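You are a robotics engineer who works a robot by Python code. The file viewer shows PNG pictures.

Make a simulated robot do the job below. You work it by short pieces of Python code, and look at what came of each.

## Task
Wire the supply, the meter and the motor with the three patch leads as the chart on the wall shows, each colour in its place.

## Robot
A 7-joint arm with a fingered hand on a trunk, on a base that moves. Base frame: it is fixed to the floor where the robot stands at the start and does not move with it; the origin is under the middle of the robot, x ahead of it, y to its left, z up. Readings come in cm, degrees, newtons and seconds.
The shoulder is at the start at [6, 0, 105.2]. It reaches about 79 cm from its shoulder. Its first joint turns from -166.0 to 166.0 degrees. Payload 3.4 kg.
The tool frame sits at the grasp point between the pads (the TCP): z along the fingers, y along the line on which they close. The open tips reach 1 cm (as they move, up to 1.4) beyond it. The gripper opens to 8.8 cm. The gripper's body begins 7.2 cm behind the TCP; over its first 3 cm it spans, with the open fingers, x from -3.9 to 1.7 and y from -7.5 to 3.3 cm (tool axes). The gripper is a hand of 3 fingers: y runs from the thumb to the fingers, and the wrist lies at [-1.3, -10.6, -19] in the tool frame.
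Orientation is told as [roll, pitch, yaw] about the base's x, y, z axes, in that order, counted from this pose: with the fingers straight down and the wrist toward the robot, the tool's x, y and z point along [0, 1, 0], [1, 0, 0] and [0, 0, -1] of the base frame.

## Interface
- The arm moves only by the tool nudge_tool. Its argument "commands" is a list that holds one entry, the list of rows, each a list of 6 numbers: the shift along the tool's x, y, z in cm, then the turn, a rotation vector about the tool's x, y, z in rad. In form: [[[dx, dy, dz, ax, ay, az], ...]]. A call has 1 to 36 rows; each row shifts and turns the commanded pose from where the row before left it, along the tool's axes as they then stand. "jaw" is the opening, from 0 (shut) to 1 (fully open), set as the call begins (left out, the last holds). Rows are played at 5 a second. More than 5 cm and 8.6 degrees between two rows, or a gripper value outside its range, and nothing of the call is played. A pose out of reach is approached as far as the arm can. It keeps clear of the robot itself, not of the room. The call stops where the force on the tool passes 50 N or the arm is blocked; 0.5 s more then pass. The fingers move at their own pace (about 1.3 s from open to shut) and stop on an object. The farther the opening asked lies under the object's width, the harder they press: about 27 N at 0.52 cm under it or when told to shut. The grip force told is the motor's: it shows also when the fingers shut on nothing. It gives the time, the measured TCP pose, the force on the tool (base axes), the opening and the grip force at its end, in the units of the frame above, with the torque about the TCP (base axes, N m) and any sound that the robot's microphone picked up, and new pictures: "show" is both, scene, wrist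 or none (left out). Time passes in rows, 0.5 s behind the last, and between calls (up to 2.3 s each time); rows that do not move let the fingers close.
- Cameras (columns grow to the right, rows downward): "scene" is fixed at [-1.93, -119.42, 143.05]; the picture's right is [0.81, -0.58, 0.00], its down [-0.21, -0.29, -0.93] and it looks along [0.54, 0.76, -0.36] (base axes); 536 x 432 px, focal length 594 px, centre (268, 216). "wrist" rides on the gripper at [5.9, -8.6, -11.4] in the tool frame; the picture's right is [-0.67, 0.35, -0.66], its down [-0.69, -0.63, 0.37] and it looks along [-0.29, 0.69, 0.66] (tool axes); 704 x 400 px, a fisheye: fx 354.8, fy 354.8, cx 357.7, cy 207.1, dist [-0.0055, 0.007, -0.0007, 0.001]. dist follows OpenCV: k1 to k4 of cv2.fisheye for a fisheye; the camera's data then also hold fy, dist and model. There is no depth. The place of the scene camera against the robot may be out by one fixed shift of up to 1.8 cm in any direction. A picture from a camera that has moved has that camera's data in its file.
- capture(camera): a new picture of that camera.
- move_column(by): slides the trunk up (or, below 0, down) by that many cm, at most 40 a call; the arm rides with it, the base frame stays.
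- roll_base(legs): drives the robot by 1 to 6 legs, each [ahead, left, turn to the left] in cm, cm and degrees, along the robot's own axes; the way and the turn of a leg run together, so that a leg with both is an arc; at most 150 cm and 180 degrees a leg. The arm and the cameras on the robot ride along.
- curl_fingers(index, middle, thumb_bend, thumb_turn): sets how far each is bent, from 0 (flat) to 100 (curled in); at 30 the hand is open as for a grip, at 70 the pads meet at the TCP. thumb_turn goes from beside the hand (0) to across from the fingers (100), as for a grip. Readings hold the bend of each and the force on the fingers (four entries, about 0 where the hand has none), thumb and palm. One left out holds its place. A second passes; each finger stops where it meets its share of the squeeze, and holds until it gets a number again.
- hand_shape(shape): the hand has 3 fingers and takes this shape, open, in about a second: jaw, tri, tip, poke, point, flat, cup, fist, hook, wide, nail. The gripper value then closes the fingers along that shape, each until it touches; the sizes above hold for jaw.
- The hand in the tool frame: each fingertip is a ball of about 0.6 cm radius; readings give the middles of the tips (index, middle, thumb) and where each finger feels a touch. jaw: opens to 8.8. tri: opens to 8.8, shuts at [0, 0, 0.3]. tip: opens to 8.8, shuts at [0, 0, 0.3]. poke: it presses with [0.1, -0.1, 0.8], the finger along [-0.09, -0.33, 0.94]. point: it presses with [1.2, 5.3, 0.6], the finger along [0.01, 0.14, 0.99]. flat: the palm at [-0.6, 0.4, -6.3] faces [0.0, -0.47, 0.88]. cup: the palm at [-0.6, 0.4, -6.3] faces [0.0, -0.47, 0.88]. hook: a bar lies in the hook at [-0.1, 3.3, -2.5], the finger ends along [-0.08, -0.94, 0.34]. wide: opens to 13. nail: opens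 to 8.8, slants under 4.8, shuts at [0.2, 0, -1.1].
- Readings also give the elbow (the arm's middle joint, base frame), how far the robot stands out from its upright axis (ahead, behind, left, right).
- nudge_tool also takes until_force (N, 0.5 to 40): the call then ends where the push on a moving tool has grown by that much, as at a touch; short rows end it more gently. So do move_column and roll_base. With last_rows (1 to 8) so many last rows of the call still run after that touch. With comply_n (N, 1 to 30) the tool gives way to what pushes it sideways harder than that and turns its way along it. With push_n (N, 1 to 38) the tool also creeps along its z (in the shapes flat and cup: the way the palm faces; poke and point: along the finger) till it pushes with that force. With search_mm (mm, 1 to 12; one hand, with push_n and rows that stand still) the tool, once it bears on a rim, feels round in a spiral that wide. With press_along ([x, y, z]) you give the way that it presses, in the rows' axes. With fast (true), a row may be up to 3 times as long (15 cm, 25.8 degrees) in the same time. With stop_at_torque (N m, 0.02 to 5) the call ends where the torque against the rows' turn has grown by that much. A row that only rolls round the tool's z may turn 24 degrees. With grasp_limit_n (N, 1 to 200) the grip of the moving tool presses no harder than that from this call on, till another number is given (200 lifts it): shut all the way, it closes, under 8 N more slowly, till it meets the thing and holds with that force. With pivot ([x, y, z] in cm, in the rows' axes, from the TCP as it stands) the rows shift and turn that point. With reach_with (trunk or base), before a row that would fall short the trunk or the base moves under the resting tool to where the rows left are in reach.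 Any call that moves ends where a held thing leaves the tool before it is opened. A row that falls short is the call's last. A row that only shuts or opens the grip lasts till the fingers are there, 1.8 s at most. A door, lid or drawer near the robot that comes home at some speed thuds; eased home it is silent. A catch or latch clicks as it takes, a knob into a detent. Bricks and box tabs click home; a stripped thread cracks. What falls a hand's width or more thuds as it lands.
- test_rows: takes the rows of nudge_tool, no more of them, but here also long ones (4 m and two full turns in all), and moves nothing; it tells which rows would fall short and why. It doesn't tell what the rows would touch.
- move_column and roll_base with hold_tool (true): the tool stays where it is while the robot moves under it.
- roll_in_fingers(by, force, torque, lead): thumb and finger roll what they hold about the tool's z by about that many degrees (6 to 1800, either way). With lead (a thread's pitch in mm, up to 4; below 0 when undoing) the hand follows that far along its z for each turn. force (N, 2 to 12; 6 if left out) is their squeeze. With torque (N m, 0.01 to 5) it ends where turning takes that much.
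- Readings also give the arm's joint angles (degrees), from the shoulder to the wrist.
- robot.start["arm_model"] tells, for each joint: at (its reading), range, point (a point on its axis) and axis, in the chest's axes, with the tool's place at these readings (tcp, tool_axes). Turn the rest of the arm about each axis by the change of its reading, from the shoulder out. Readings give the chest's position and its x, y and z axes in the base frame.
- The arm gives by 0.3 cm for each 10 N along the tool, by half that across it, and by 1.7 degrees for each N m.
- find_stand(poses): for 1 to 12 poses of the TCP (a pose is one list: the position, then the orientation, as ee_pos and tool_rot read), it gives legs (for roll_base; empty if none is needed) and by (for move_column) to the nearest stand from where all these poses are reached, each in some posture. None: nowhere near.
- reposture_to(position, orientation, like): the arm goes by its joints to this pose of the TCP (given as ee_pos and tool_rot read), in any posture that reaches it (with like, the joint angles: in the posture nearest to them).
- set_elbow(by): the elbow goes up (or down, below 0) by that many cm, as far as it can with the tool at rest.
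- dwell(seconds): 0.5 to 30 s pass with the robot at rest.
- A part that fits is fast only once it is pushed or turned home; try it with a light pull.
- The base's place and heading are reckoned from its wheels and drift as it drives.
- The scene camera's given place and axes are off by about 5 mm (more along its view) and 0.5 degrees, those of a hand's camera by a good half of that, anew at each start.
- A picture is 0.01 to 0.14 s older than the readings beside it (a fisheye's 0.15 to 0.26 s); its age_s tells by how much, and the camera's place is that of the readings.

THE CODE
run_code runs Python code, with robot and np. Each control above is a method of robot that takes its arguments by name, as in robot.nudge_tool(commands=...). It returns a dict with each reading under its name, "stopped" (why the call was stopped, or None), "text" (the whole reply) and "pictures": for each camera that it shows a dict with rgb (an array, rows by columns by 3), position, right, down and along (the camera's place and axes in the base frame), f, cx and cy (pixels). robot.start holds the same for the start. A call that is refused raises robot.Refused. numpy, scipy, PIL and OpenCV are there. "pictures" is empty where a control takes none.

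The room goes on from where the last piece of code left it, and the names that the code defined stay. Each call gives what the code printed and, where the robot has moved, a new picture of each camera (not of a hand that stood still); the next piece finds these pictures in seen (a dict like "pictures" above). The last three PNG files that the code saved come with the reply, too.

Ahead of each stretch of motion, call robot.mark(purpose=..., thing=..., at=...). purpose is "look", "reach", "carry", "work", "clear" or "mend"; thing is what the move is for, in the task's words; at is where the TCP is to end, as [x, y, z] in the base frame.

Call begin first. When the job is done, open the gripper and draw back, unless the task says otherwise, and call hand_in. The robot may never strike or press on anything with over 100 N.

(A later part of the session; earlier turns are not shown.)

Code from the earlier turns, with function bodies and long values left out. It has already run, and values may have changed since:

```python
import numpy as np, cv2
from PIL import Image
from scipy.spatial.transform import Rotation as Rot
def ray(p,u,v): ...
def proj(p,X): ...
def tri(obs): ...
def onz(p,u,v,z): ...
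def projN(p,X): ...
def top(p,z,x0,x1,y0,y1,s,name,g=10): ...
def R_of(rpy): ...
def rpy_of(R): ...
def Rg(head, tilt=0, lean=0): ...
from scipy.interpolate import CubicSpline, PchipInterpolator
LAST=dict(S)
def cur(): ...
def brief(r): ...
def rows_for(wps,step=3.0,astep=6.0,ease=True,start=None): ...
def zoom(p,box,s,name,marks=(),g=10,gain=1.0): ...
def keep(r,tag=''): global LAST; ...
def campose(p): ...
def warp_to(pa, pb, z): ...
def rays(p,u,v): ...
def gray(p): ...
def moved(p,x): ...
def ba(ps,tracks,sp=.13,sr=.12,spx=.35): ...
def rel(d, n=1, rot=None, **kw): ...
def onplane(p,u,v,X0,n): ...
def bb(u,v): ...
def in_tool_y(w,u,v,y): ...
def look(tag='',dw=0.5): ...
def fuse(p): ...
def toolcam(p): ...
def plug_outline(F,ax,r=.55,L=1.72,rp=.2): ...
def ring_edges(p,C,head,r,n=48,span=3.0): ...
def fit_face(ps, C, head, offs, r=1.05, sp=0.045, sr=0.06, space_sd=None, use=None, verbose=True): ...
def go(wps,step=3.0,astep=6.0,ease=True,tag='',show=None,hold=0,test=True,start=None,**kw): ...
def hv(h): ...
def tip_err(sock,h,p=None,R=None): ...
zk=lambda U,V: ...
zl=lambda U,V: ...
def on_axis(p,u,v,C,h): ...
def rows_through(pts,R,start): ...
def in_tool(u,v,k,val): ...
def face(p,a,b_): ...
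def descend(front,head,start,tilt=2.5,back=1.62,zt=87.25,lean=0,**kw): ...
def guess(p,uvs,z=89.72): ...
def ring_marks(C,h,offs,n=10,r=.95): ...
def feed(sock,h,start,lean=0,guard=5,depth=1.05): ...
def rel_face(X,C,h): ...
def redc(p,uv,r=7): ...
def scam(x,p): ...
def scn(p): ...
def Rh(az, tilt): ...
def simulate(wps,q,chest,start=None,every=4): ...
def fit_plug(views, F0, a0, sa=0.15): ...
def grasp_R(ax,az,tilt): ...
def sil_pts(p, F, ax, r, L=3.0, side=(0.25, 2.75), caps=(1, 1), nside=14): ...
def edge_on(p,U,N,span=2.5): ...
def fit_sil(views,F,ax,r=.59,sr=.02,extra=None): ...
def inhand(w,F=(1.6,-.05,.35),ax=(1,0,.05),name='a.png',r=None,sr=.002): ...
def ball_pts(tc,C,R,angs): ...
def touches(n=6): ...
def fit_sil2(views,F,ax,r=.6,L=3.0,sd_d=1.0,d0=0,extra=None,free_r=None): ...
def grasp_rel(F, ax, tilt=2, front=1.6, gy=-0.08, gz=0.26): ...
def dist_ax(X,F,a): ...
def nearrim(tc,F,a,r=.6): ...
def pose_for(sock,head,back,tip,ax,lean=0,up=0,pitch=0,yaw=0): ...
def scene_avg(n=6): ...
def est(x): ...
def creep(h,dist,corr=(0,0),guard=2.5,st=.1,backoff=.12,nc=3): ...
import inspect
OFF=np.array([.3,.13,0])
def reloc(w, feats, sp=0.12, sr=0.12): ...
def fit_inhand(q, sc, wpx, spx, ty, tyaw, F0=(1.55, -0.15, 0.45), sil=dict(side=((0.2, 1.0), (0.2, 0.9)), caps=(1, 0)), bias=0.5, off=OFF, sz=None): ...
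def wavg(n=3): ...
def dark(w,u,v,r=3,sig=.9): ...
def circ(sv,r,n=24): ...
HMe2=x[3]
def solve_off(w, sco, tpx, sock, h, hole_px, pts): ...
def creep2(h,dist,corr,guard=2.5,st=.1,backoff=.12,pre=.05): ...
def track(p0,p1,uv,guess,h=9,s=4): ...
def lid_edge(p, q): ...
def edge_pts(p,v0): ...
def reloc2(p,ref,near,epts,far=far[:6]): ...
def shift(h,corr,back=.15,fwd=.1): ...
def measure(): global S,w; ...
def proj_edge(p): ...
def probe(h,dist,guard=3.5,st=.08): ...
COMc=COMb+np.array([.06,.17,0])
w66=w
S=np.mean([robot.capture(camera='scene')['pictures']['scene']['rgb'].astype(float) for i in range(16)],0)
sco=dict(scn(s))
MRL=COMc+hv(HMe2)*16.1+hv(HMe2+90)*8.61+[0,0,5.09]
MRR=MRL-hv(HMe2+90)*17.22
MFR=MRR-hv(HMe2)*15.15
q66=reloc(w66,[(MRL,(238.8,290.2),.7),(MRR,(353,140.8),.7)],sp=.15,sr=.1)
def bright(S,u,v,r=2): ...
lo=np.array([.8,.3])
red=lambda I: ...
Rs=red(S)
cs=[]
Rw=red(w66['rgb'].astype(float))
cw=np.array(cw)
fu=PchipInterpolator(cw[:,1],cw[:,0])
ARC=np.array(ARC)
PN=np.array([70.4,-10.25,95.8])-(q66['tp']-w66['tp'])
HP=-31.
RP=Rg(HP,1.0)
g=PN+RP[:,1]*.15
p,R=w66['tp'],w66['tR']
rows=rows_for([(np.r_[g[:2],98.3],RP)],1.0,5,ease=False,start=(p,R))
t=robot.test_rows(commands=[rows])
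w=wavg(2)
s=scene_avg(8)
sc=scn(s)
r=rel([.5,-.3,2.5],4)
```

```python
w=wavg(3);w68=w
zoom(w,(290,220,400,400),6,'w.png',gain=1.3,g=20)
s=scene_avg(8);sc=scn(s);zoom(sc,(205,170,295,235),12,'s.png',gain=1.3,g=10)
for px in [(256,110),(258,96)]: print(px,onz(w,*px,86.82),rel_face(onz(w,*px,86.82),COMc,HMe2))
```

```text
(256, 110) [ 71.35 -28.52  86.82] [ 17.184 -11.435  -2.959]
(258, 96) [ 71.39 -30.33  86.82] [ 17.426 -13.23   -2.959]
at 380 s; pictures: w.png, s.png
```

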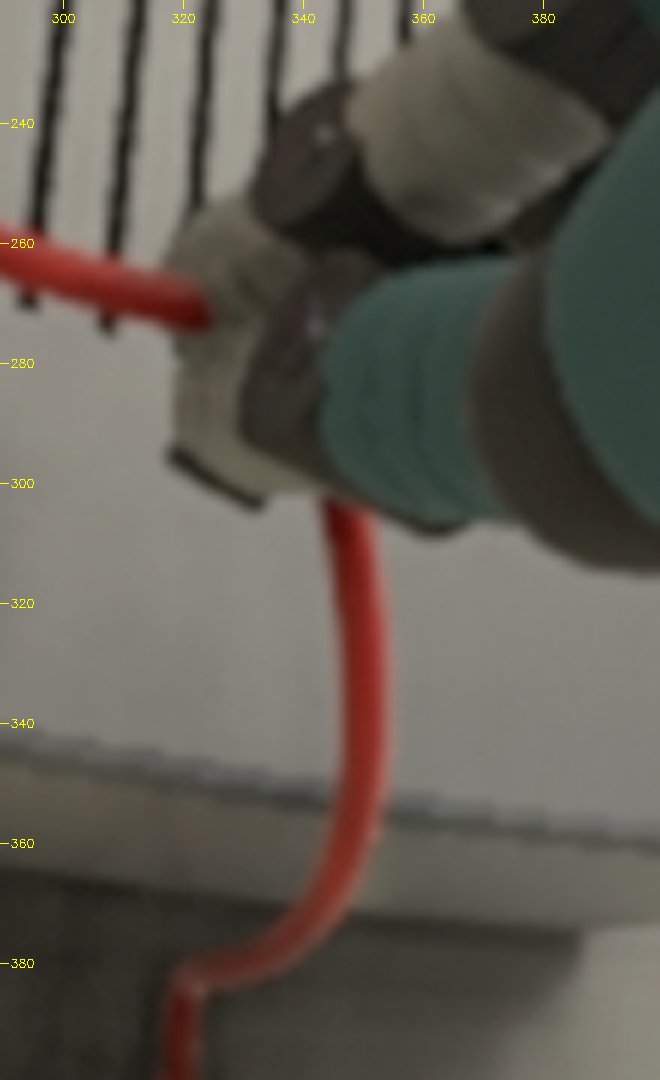

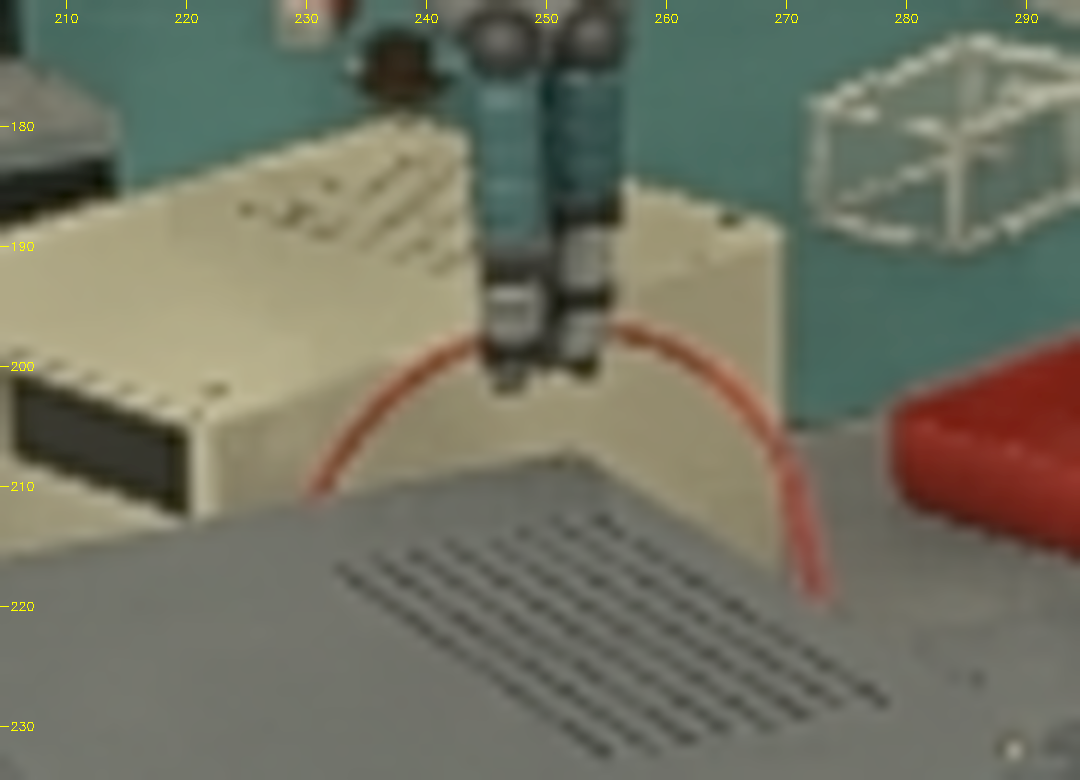

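```python
robot.mark(purpose='mend',thing='red lead, lift onto the meter lid',at=[70,-16,121])
wps=[([73.6,-12,101.5],Rg(-36,14,-8)),([75,-14,106],Rg(-43,25,-17)),([74.5,-15,111],Rg(-48,30,-22))]
r=go(wps,step=1.0,astep=3,until_force=4)
look('cable up',.8);w=wavg(2);w69=w
Image.fromarray(cv2.resize(w['rgb'],None,fx=1.6,fy=1.6,interpolation=cv2.INTER_CUBIC)).save('w.png')
s=scene_avg(8);sc=scn(s);zoom(sc,(180,110,340,270),6,'s.png',gain=1.3,g=10)
```

```text
{'stopped': None, 't': 386.9, 'ee_pos': [74.39, -14.88, 110.94], 'tool_rot': [29.8, 21.8, -138.0], 'force': [1.3, 0.1, -0.4], 'wrist_torque': [-0.03, -0.01, 0.0], 'finger_gap': 0.0, 'grasp_force': 12.0, 'finger forces': [0.1, 0.0, 0.0, 0.0, 0.0, 0.0], 'fingertips': [[0.66, -0.14, 0.18], [-0.85, -0.03, 0.33], [-0.14, -0.58, 0.27]], 'joint angles': [-10.9, 34.8, 3.2, 49.1, -31.8, 99.6, 162.3]}
  > joints allow a turn about the tool's z of: [20.0, -140.0]
at 395 s; pictures: scene, wrist, w.png, s.png
```

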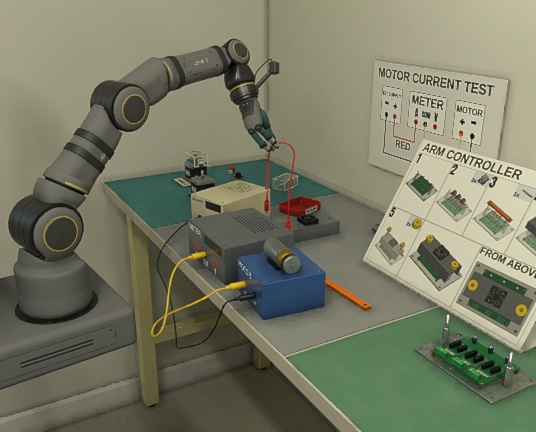

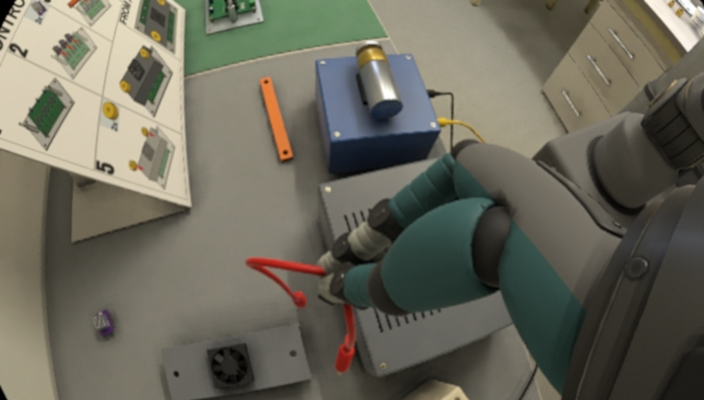

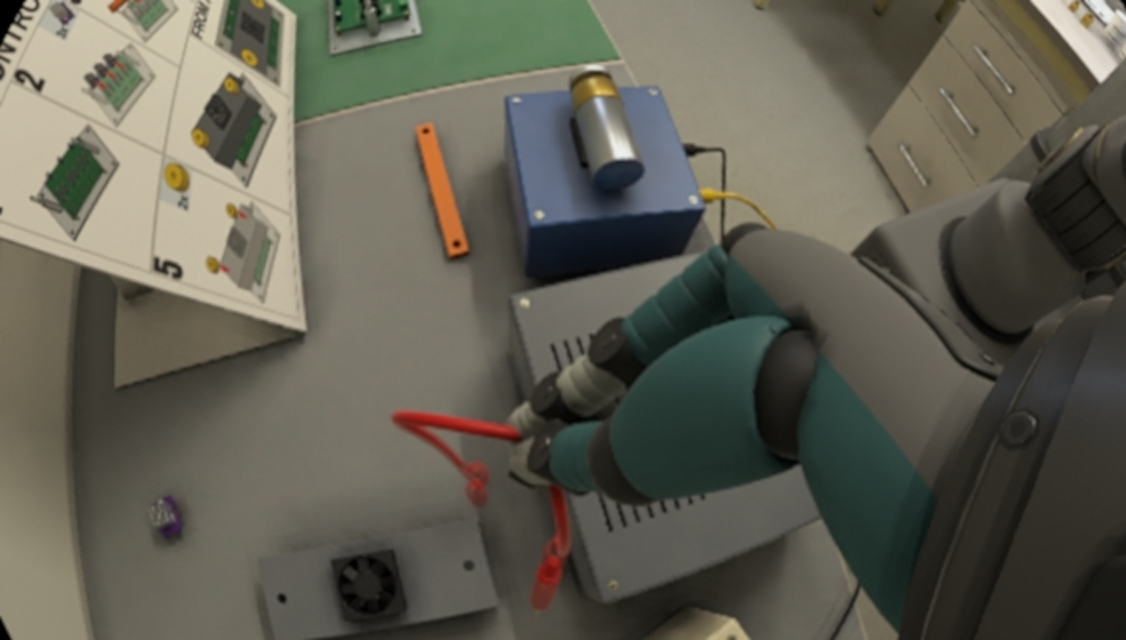

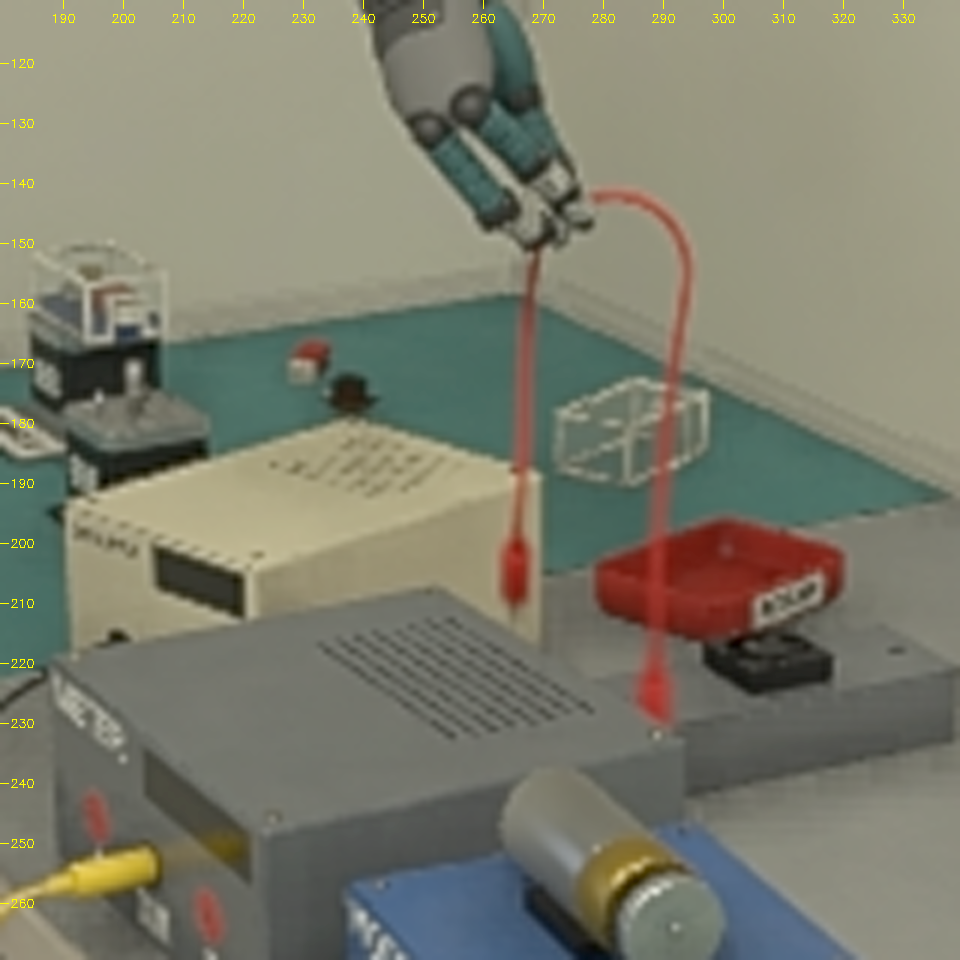

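```python
ims=[];ims2=[]
for i in range(3):
    w=wavg(1);s=scene_avg(1);sc=scn(s)
    zoom(w,(230,240,380,390),4,'t.png',gain=1.2,g=20);ims.append(np.array(Image.open('t.png')))
    zoom(sc,(250,185,310,245),10,'t.png',gain=1.2);ims2.append(np.array(Image.open('t.png')))
Image.fromarray(np.vstack([np.hstack(ims),np.hstack(ims2)])).save('a.png')
sco=dict(sc);sco['position']=sc['position']+OFF
print('A',tri([(sco,264.5,204.3),(w,344,358)]),'B',tri([(sco,288,225.5),(w,299.5,300)]),cur()[0])
```

```text
A (array([ 75.16, -10.62,  95.75]), [0.12, 0.12]) B (array([ 76.94, -17.26,  92.11]), [0.07, 0.07]) [ 74.39 -14.87 110.94]
at 399 s; pictures: t.png, a.png
```

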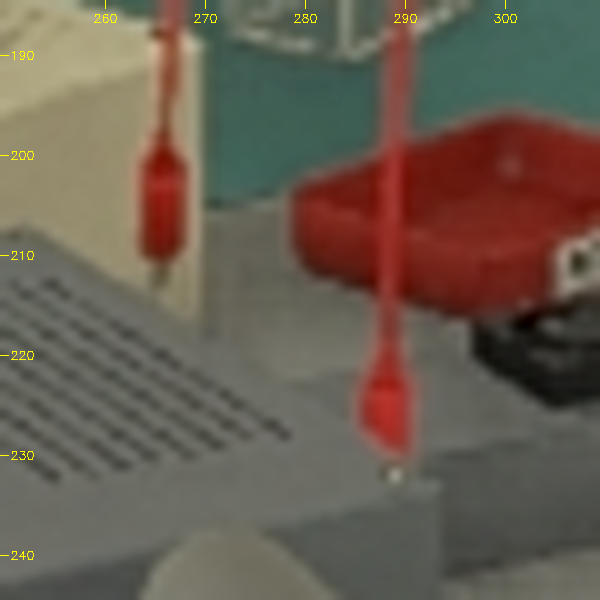

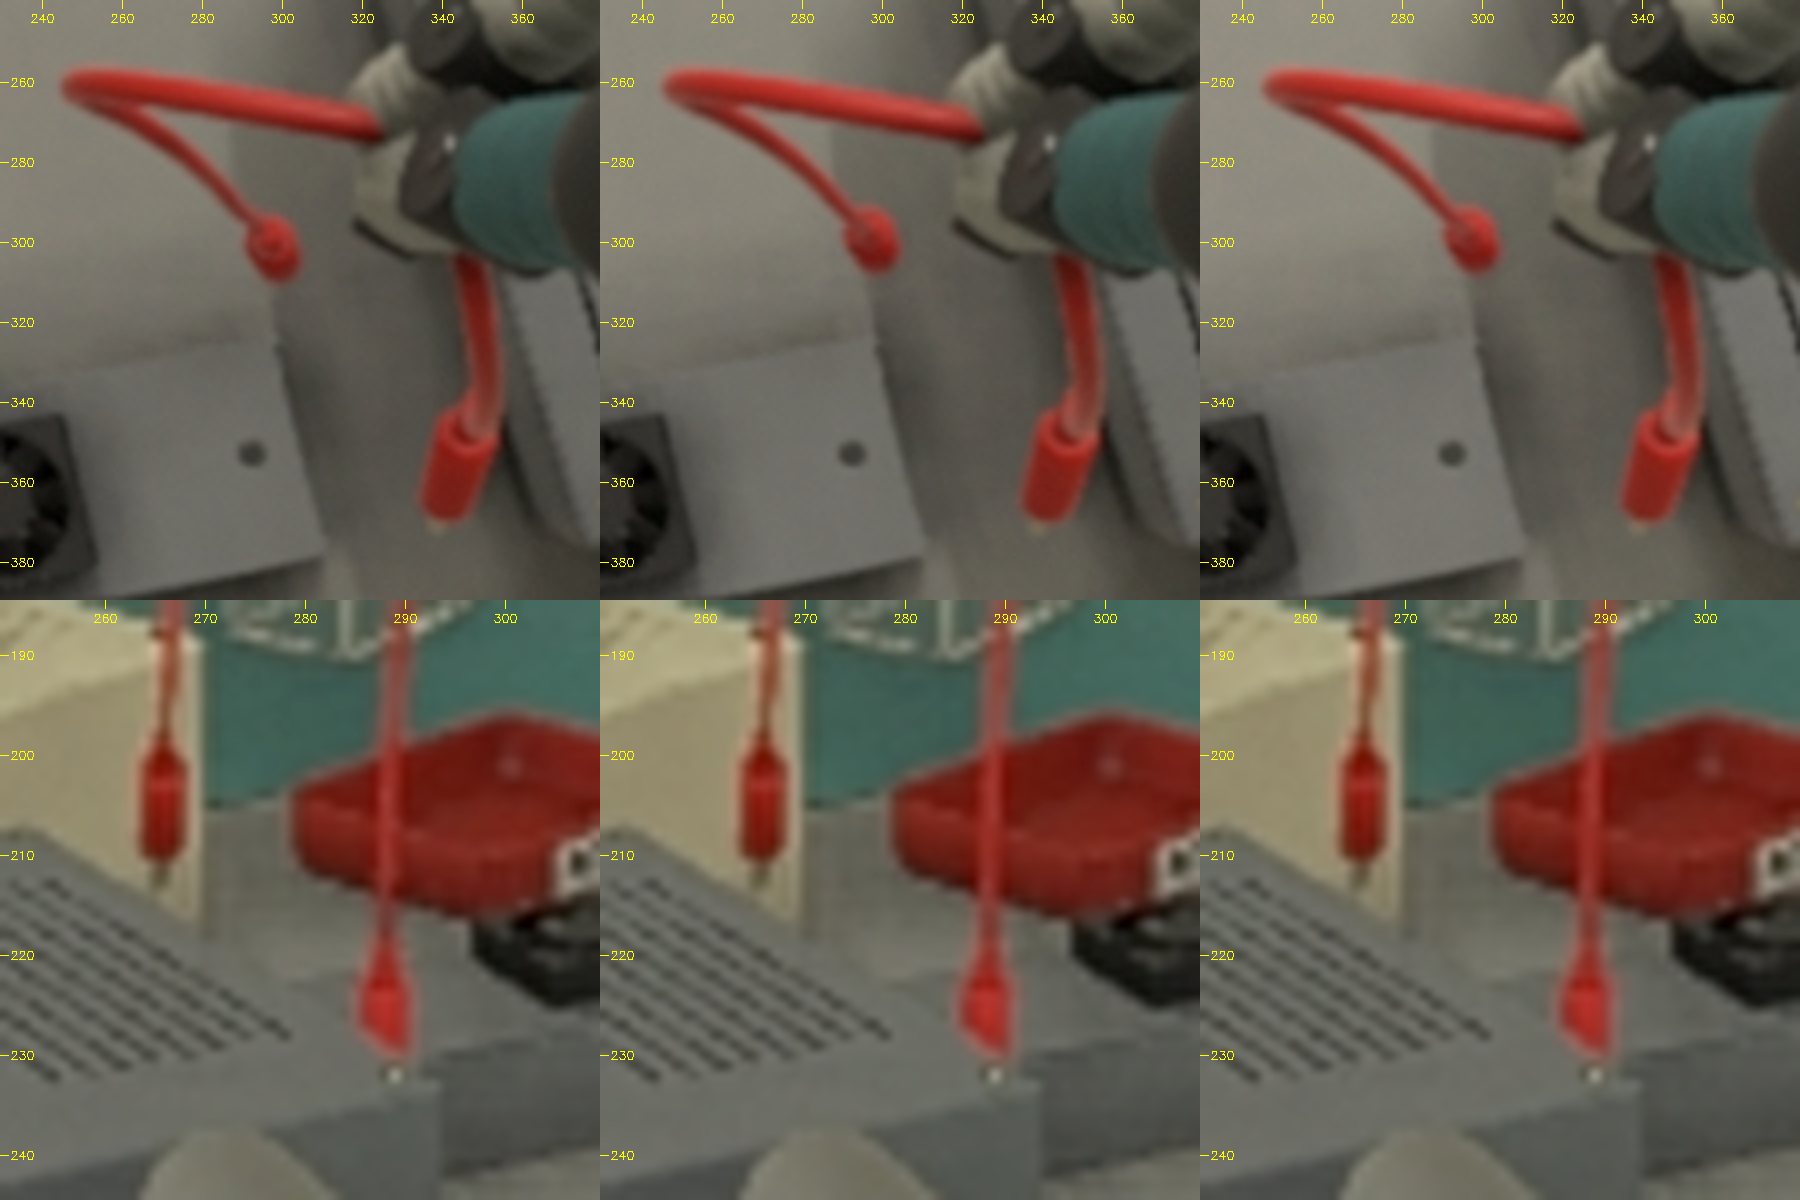

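```python
R0=Rg(-48,30,-22)
wps=[([73.6,-15.4,115.5],R0),([71,-16.6,118.3],R0),([68.8,-17.2,117.9],R0),([67.6,-17.3,116.3],R0),([65.8,-17,113],R0),([61.8,-16.6,109.7],Rg(-46,26,-22))]
wps2=[([56.5,-16.2,103.5],Rg(-38,16,-16)),([52.5,-15.8,98.3],Rg(-30,6,-8))]
print(robot.test_rows(commands=[rows_for(wps+wps2,2,5)])['text'])
robot.mark(purpose='mend',thing='red lead, lay both plugs on the meter lid',at=[52.5,-15.8,98.3])
r=go(wps,step=.8,astep=3)
look('cable laying',.8);w=wavg(2);w70=w
Image.fromarray(cv2.resize(w['rgb'],None,fx=1.6,fy=1.6,interpolation=cv2.INTER_CUBIC)).save('w.png')
s=scene_avg(6);sc=scn(s);zoom(sc,(170,120,320,270),7,'s.png',gain=1.3,g=10)
```

```text
Traceback (most recent call last):
  File "code172", line 4, in <module>
    print(robot.test_rows(commands=[rows_for(wps+wps2,2,5)])['text'])
          ~~~~~~~~~~~~~~~^^^^^^^^^^^^^^^^^^^^^^^^^^^^^^^^^^^
Refused: the rows must be a list of 1 to 36 entries
at 399 s; pictures: none, as the robot has not moved
```

```python
print(len(rows_for(wps+wps2,2,5)),len(rows_for(wps,.8,3)))
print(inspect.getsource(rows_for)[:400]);print(cur(),rpy_of(R0))
```

```text
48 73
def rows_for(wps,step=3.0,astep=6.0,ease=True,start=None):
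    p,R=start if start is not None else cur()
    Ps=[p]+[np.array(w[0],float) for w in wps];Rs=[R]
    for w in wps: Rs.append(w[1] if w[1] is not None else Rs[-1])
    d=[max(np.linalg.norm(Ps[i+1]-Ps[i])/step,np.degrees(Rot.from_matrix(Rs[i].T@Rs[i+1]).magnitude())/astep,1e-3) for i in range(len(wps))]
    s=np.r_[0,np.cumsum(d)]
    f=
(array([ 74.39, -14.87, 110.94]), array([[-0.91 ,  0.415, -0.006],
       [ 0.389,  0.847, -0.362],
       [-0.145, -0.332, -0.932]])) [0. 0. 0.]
at 399 s; pictures: none, as the robot has not moved
```

```python
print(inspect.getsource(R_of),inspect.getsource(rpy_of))
R0=np.array([[0,1,0],[1,0,0],[0,0,-1.]])
RL=Rg(-48,30,-22);print(rpy_of(RL),LAST['tool_rot'],np.degrees(Rot.from_matrix(cur()[1].T@RL).magnitude()))
wps=[([73.6,-15.4,115.5],RL),([71,-16.6,118.3],RL),([68.8,-17.2,117.9],RL),([67.6,-17.3,116.3],RL),([65.8,-17,113],RL),([61.8,-16.6,109.7],Rg(-46,26,-22))]
wps2=[([56.5,-16.2,103.5],Rg(-38,16,-16)),([52.5,-15.8,98.3],Rg(-30,6,-8))]
print(len(rows_for(wps,.8,3)),robot.test_rows(commands=[rows_for(wps+wps2,2,5)])['text'])
```

```text
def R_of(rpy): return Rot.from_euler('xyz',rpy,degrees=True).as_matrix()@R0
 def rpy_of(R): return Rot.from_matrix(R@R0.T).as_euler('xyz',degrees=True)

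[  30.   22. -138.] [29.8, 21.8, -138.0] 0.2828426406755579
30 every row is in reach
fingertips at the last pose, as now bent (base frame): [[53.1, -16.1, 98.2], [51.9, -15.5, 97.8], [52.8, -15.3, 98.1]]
at 399 s; pictures: scene, wrist
```

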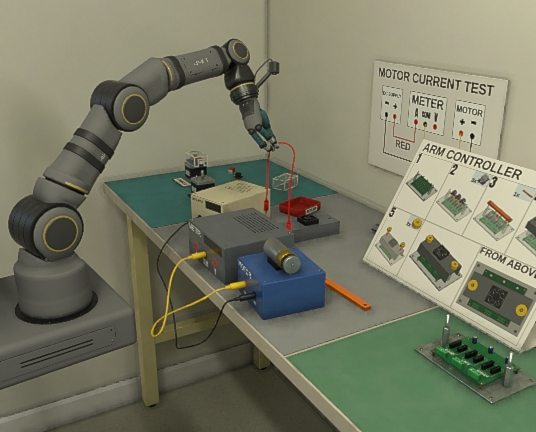

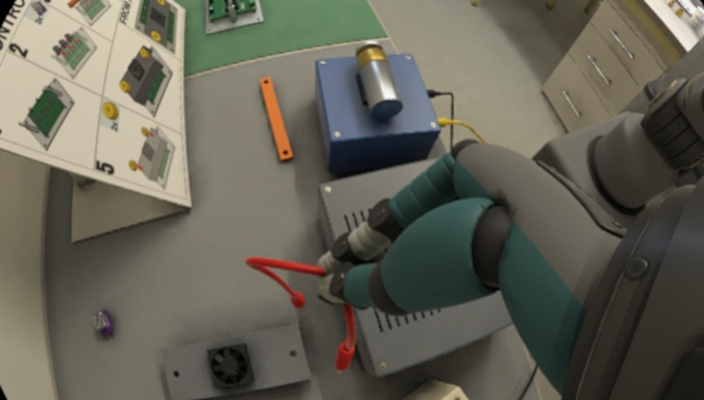

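```python
robot.mark(purpose='mend',thing='red lead, lay both plugs on the meter lid',at=[52.5,-15.8,98.3])
r=go(wps,step=.7,astep=3)
look('cable laying',.8);w=wavg(2);w70=w
Image.fromarray(cv2.resize(w['rgb'],None,fx=1.6,fy=1.6,interpolation=cv2.INTER_CUBIC)).save('w.png')
s=scene_avg(6);sc=scn(s);zoom(sc,(170,120,320,270),7,'s.png',gain=1.3,g=10)
```

```text
{'stopped': None, 't': 406.2, 'ee_pos': [61.75, -16.76, 109.62], 'tool_rot': [26.0, 22.1, -136.2], 'force': [-0.2, -0.9, -0.5], 'wrist_torque': [-0.03, 0.02, -0.02], 'finger_gap': 0.0, 'grasp_force': 11.7, 'finger forces': [0.0, 0.0, 0.1, 0.0, 0.0, 0.1], 'fingertips': [[0.66, -0.14, 0.18], [-0.85, -0.03, 0.33], [-0.14, -0.58, 0.27]], 'joint angles': [-10.2, 1.4, 2.3, 95.8, -26.8, 87.2, 164.3]}
  > joints allow a turn about the tool's z of: [10.0, -290.0]
at 408 s; pictures: scene, wrist, w.png, s.png
```

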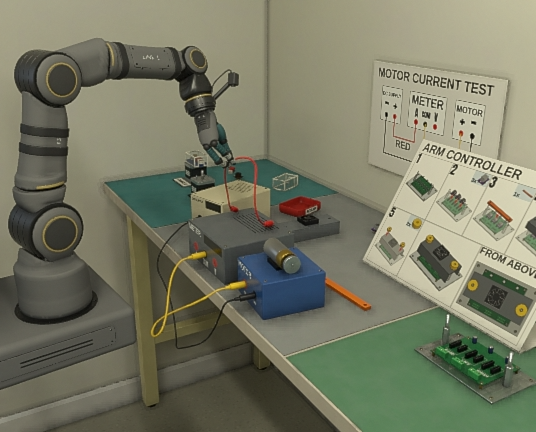

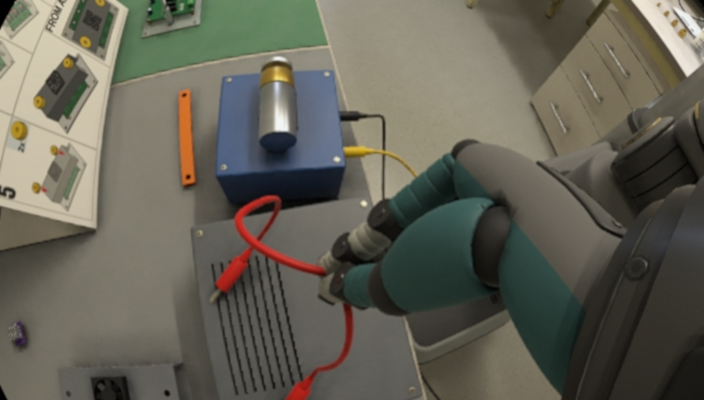

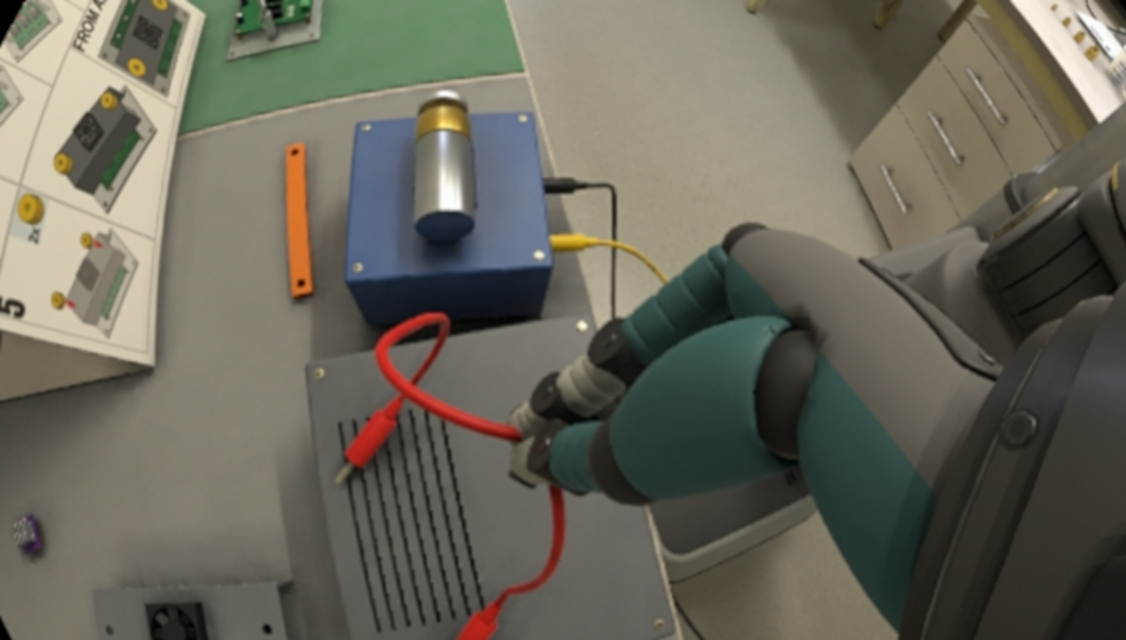

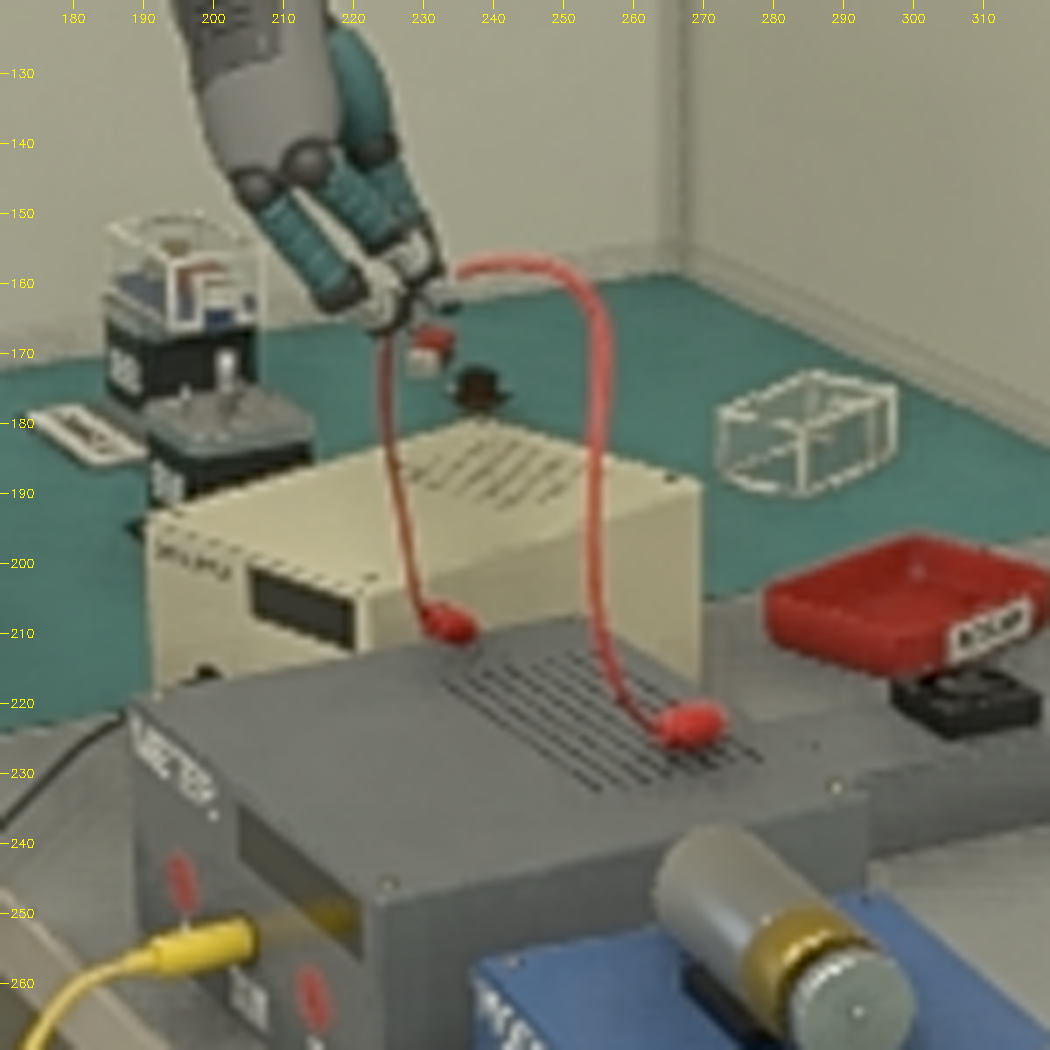

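```python
sco=dict(sc);sco['position']=sc['position']+OFF
print('A',tri([(sco,233,208.2),(w,298,393)]),'B',tri([(sco,267.7,222.7),(w,231,274)]),onz(w,211,301,95.2),onz(w,243,259,95.2))
r=go(wps2,step=.8,astep=3)
look('cable laid',.8);w=wavg(2);w71=w
Image.fromarray(cv2.resize(w['rgb'],None,fx=1.6,fy=1.6,interpolation=cv2.INTER_CUBIC)).save('w.png')
s=scene_avg(6);sc=scn(s);zoom(sc,(150,150,300,280),7,'s.png',gain=1.3,g=10)
top(w,95.2,46,76,-30,-2,30,'a.png',g=2)
```

```text
A (array([ 66.25, -10.48,  96.52]), [0.0, 0.0]) B (array([ 68.41, -21.18,  95.92]), [0.06, 0.06]) [ 70.89 -19.64  95.2 ] [ 67.22 -22.32  95.2 ]
{'stopped': None, 't': 412.8, 'ee_pos': [52.49, -15.78, 98.2], 'tool_rot': [6.0, 8.1, -120.1], 'force': [-0.3, 0.0, -0.4], 'wrist_torque': [0.0, 0.02, 0.02], 'finger_gap': 0.0, 'grasp_force': 11.9, 'finger forces': [0.0, 0.0, 0.0, 0.0, 0.1, 0.0], 'fingertips': [[0.66, -0.14, 0.18], [-0.85, -0.03, 0.33], [-0.14, -0.58, 0.27]], 'joint angles': [-11.2, -2.6, 3.1, 119.8, -24.1, 81.4, 144.3]}
  > joints allow a turn about the tool's z of: [50.0, -70.0]
at 414 s; pictures: scene, wrist, w.png, s.png, a.png
```

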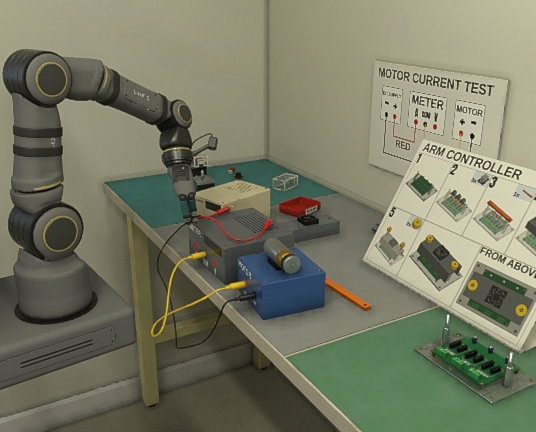

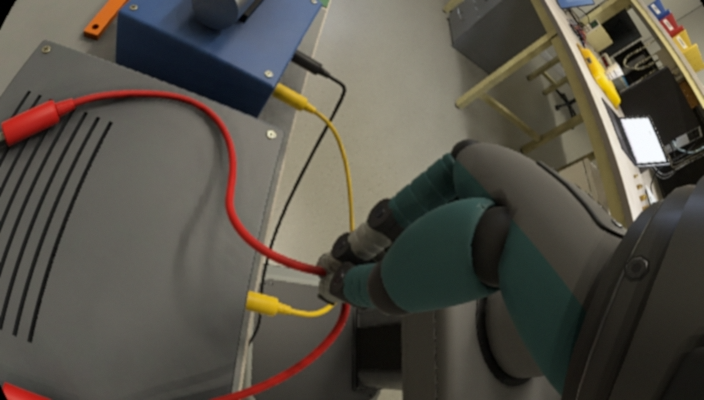

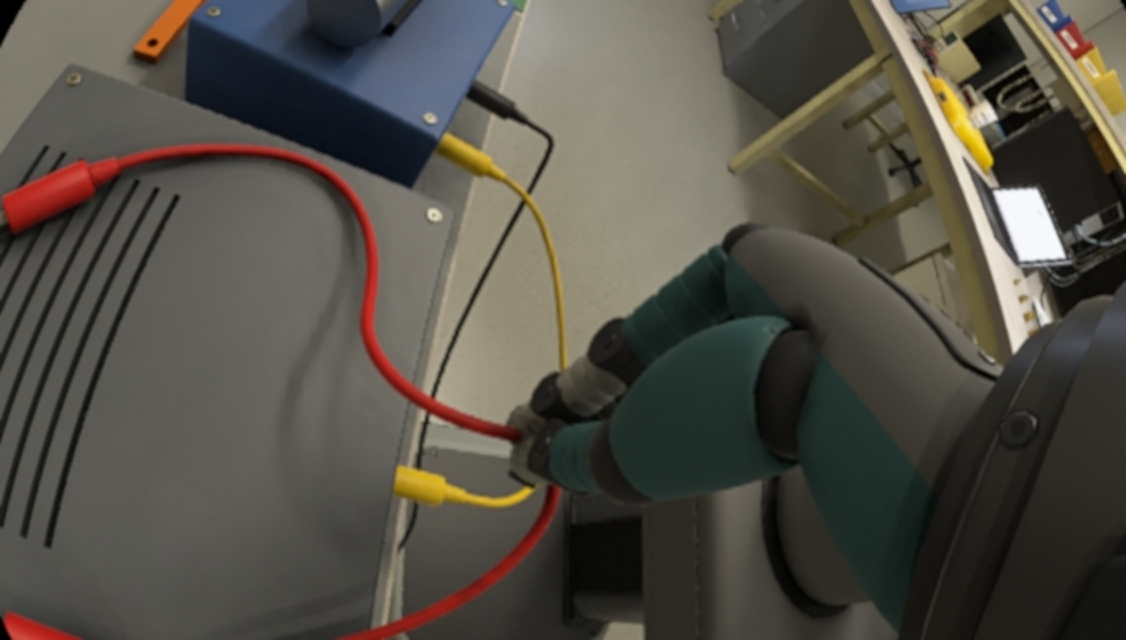

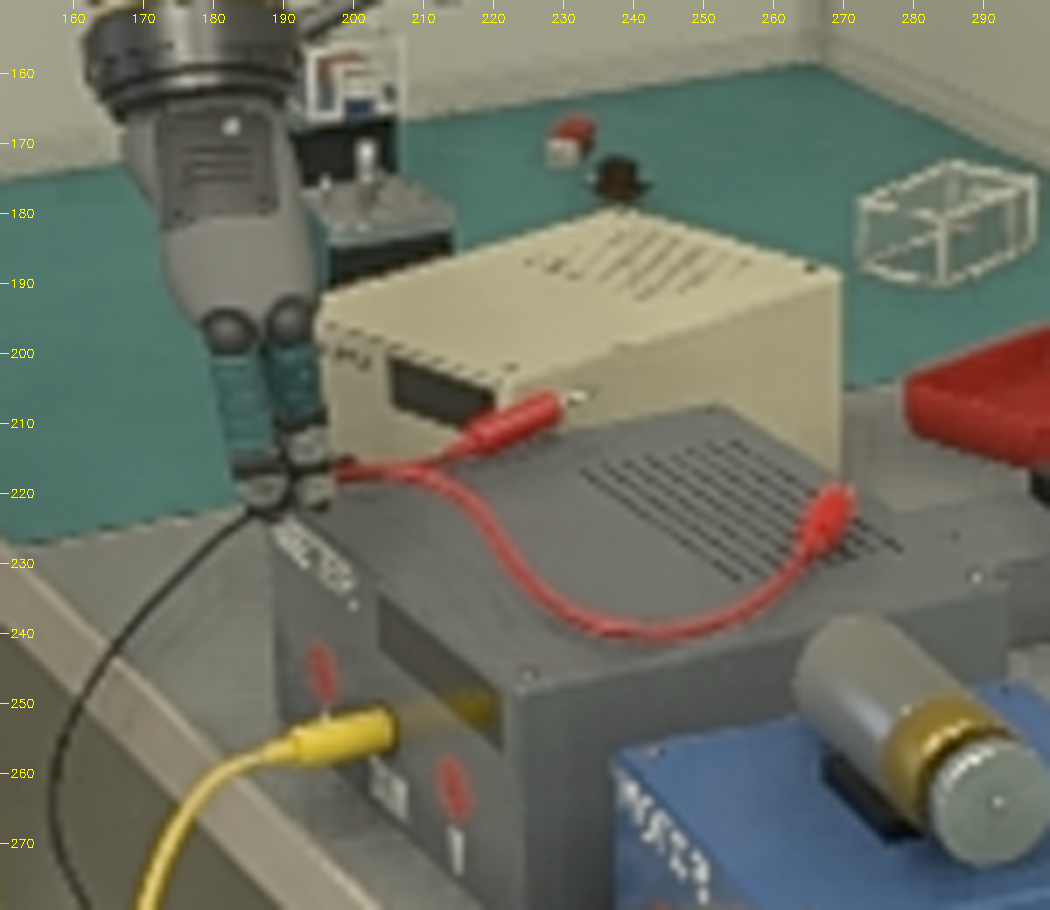

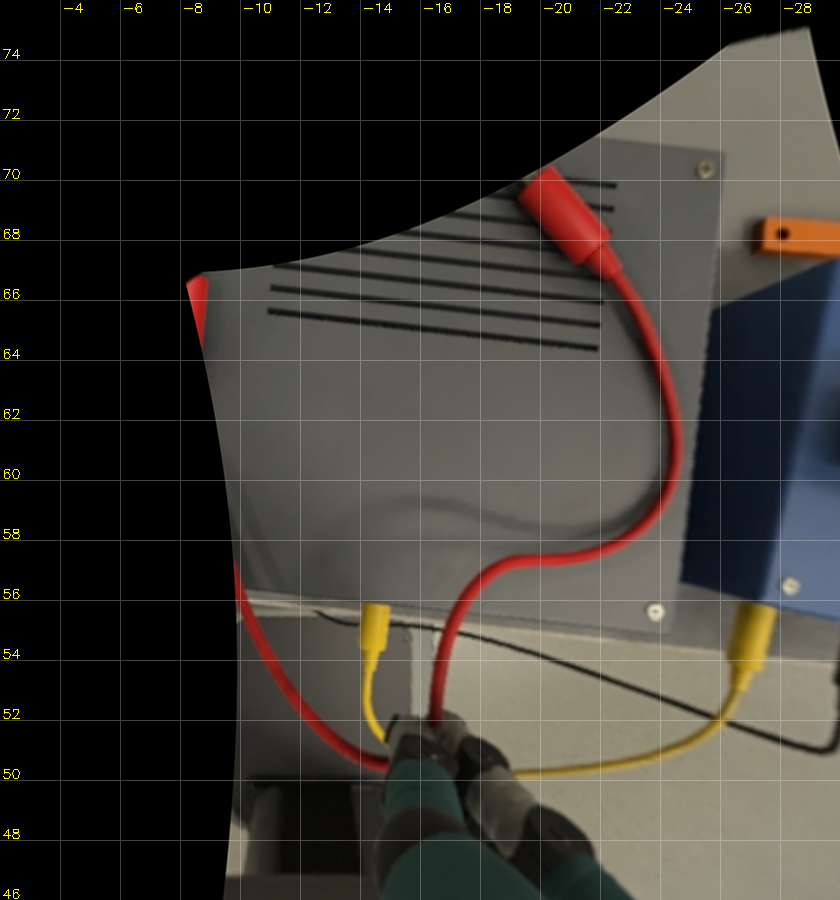

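```python
s=scene_avg(12);sc=scn(s);sco=dict(sc);sco['position']=sc['position']+OFF
zoom(sc,(195,195,245,225),20,'s.png',gain=1.0,g=5)
zoom(w,(0,360,80,400),10,'a.png')
for z in (95.2,95.5,95.9):
    print(z,[rel_face(onz(sco,u-.75,v-.4,z),COMc,HMe2).round(2) for u,v in [(217.3,212.5),(228.5,207.8),(233.5,206)]])
print(tri([(sco,228.5-.75,207.8-.4),(w,0,396)]))
print([rel_face(onz(w,u,v,95.25),COMc,HMe2).round(2) for u,v in [(5,384),(25,391),(48,399)]])
```

```text
95.2 [array([7.19, 8.61, 5.42]), array([10.88, 10.33,  5.42]), array([12.49, 10.92,  5.42])]
95.5 [array([6.85, 7.86, 5.72]), array([10.52,  9.56,  5.72]), array([12.11, 10.16,  5.72])]
95.9 [array([6.4 , 6.87, 6.12]), array([10.03,  8.55,  6.12]), array([11.61,  9.14,  6.12])]
(array([66.33, -8.41, 96.15]), [0.17, 0.17])
[array([10.33,  7.6 ,  5.47]), array([9.33, 7.55, 5.47]), array([8.22, 7.51, 5.47])]
at 414 s; pictures: s.png, a.png
```

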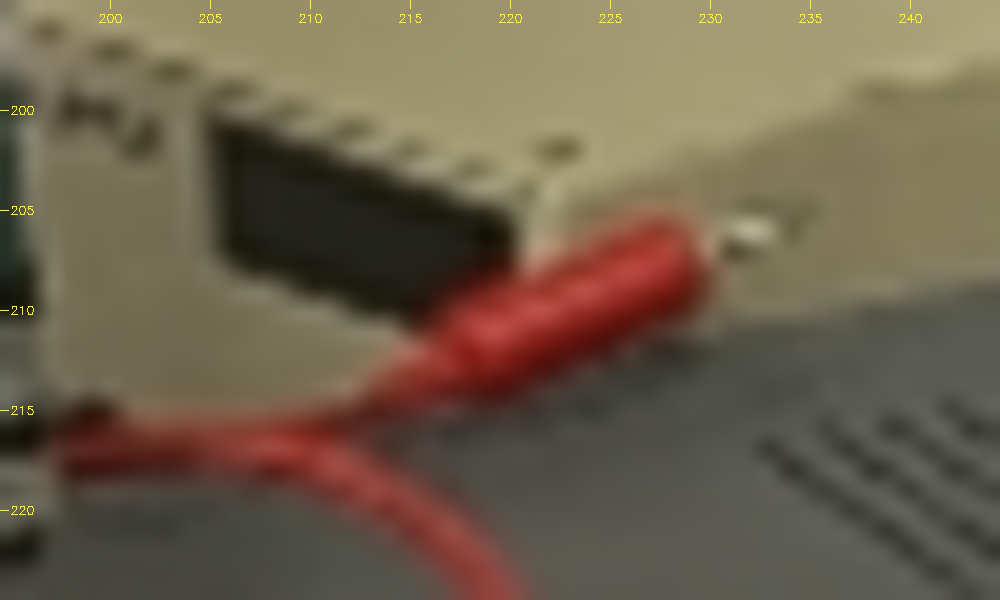

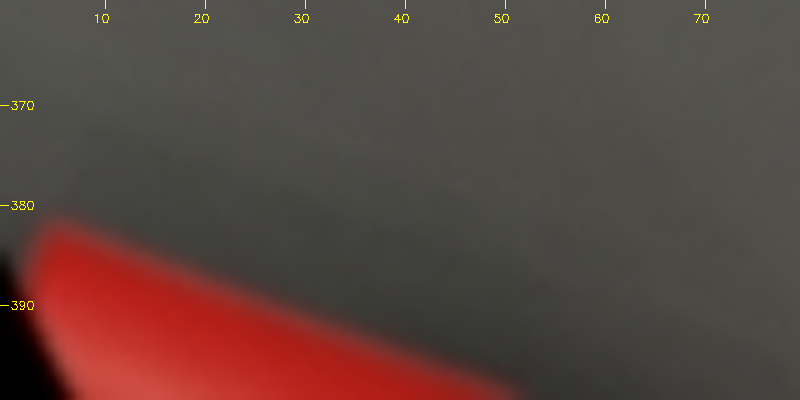

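```python
r=go([([51.0,-19.0,96.3],Rg(-45,3,-3))],step=.6,astep=3)
look('cable eased',.6);w=wavg(2);w72=w
s=scene_avg(6);sc=scn(s);zoom(sc,(150,170,300,280),7,'s.png',gain=1.3,g=10)
top(w,95.3,46,76,-30,-2,30,'a.png',g=2)
```

```text
{'stopped': None, 't': 415.8, 'ee_pos': [51.02, -18.98, 96.47], 'tool_rot': [3.0, 3.1, -134.7], 'force': [0.6, -0.3, -1.3], 'wrist_torque': [-0.04, 0.01, -0.02], 'finger_gap': 0.0, 'grasp_force': 11.9, 'finger forces': [0.0, 0.1, 0.0, 0.0, 0.1, 0.1], 'fingertips': [[0.66, -0.14, 0.18], [-0.85, -0.03, 0.33], [-0.14, -0.58, 0.27]], 'joint angles': [-7.8, 3.3, -0.2, 118.2, -21.9, 85.6, 150.5]}
  > joints allow a turn about the tool's z of: [40.0, -70.0]
at 422 s; pictures: scene, wrist, s.png, a.png
```

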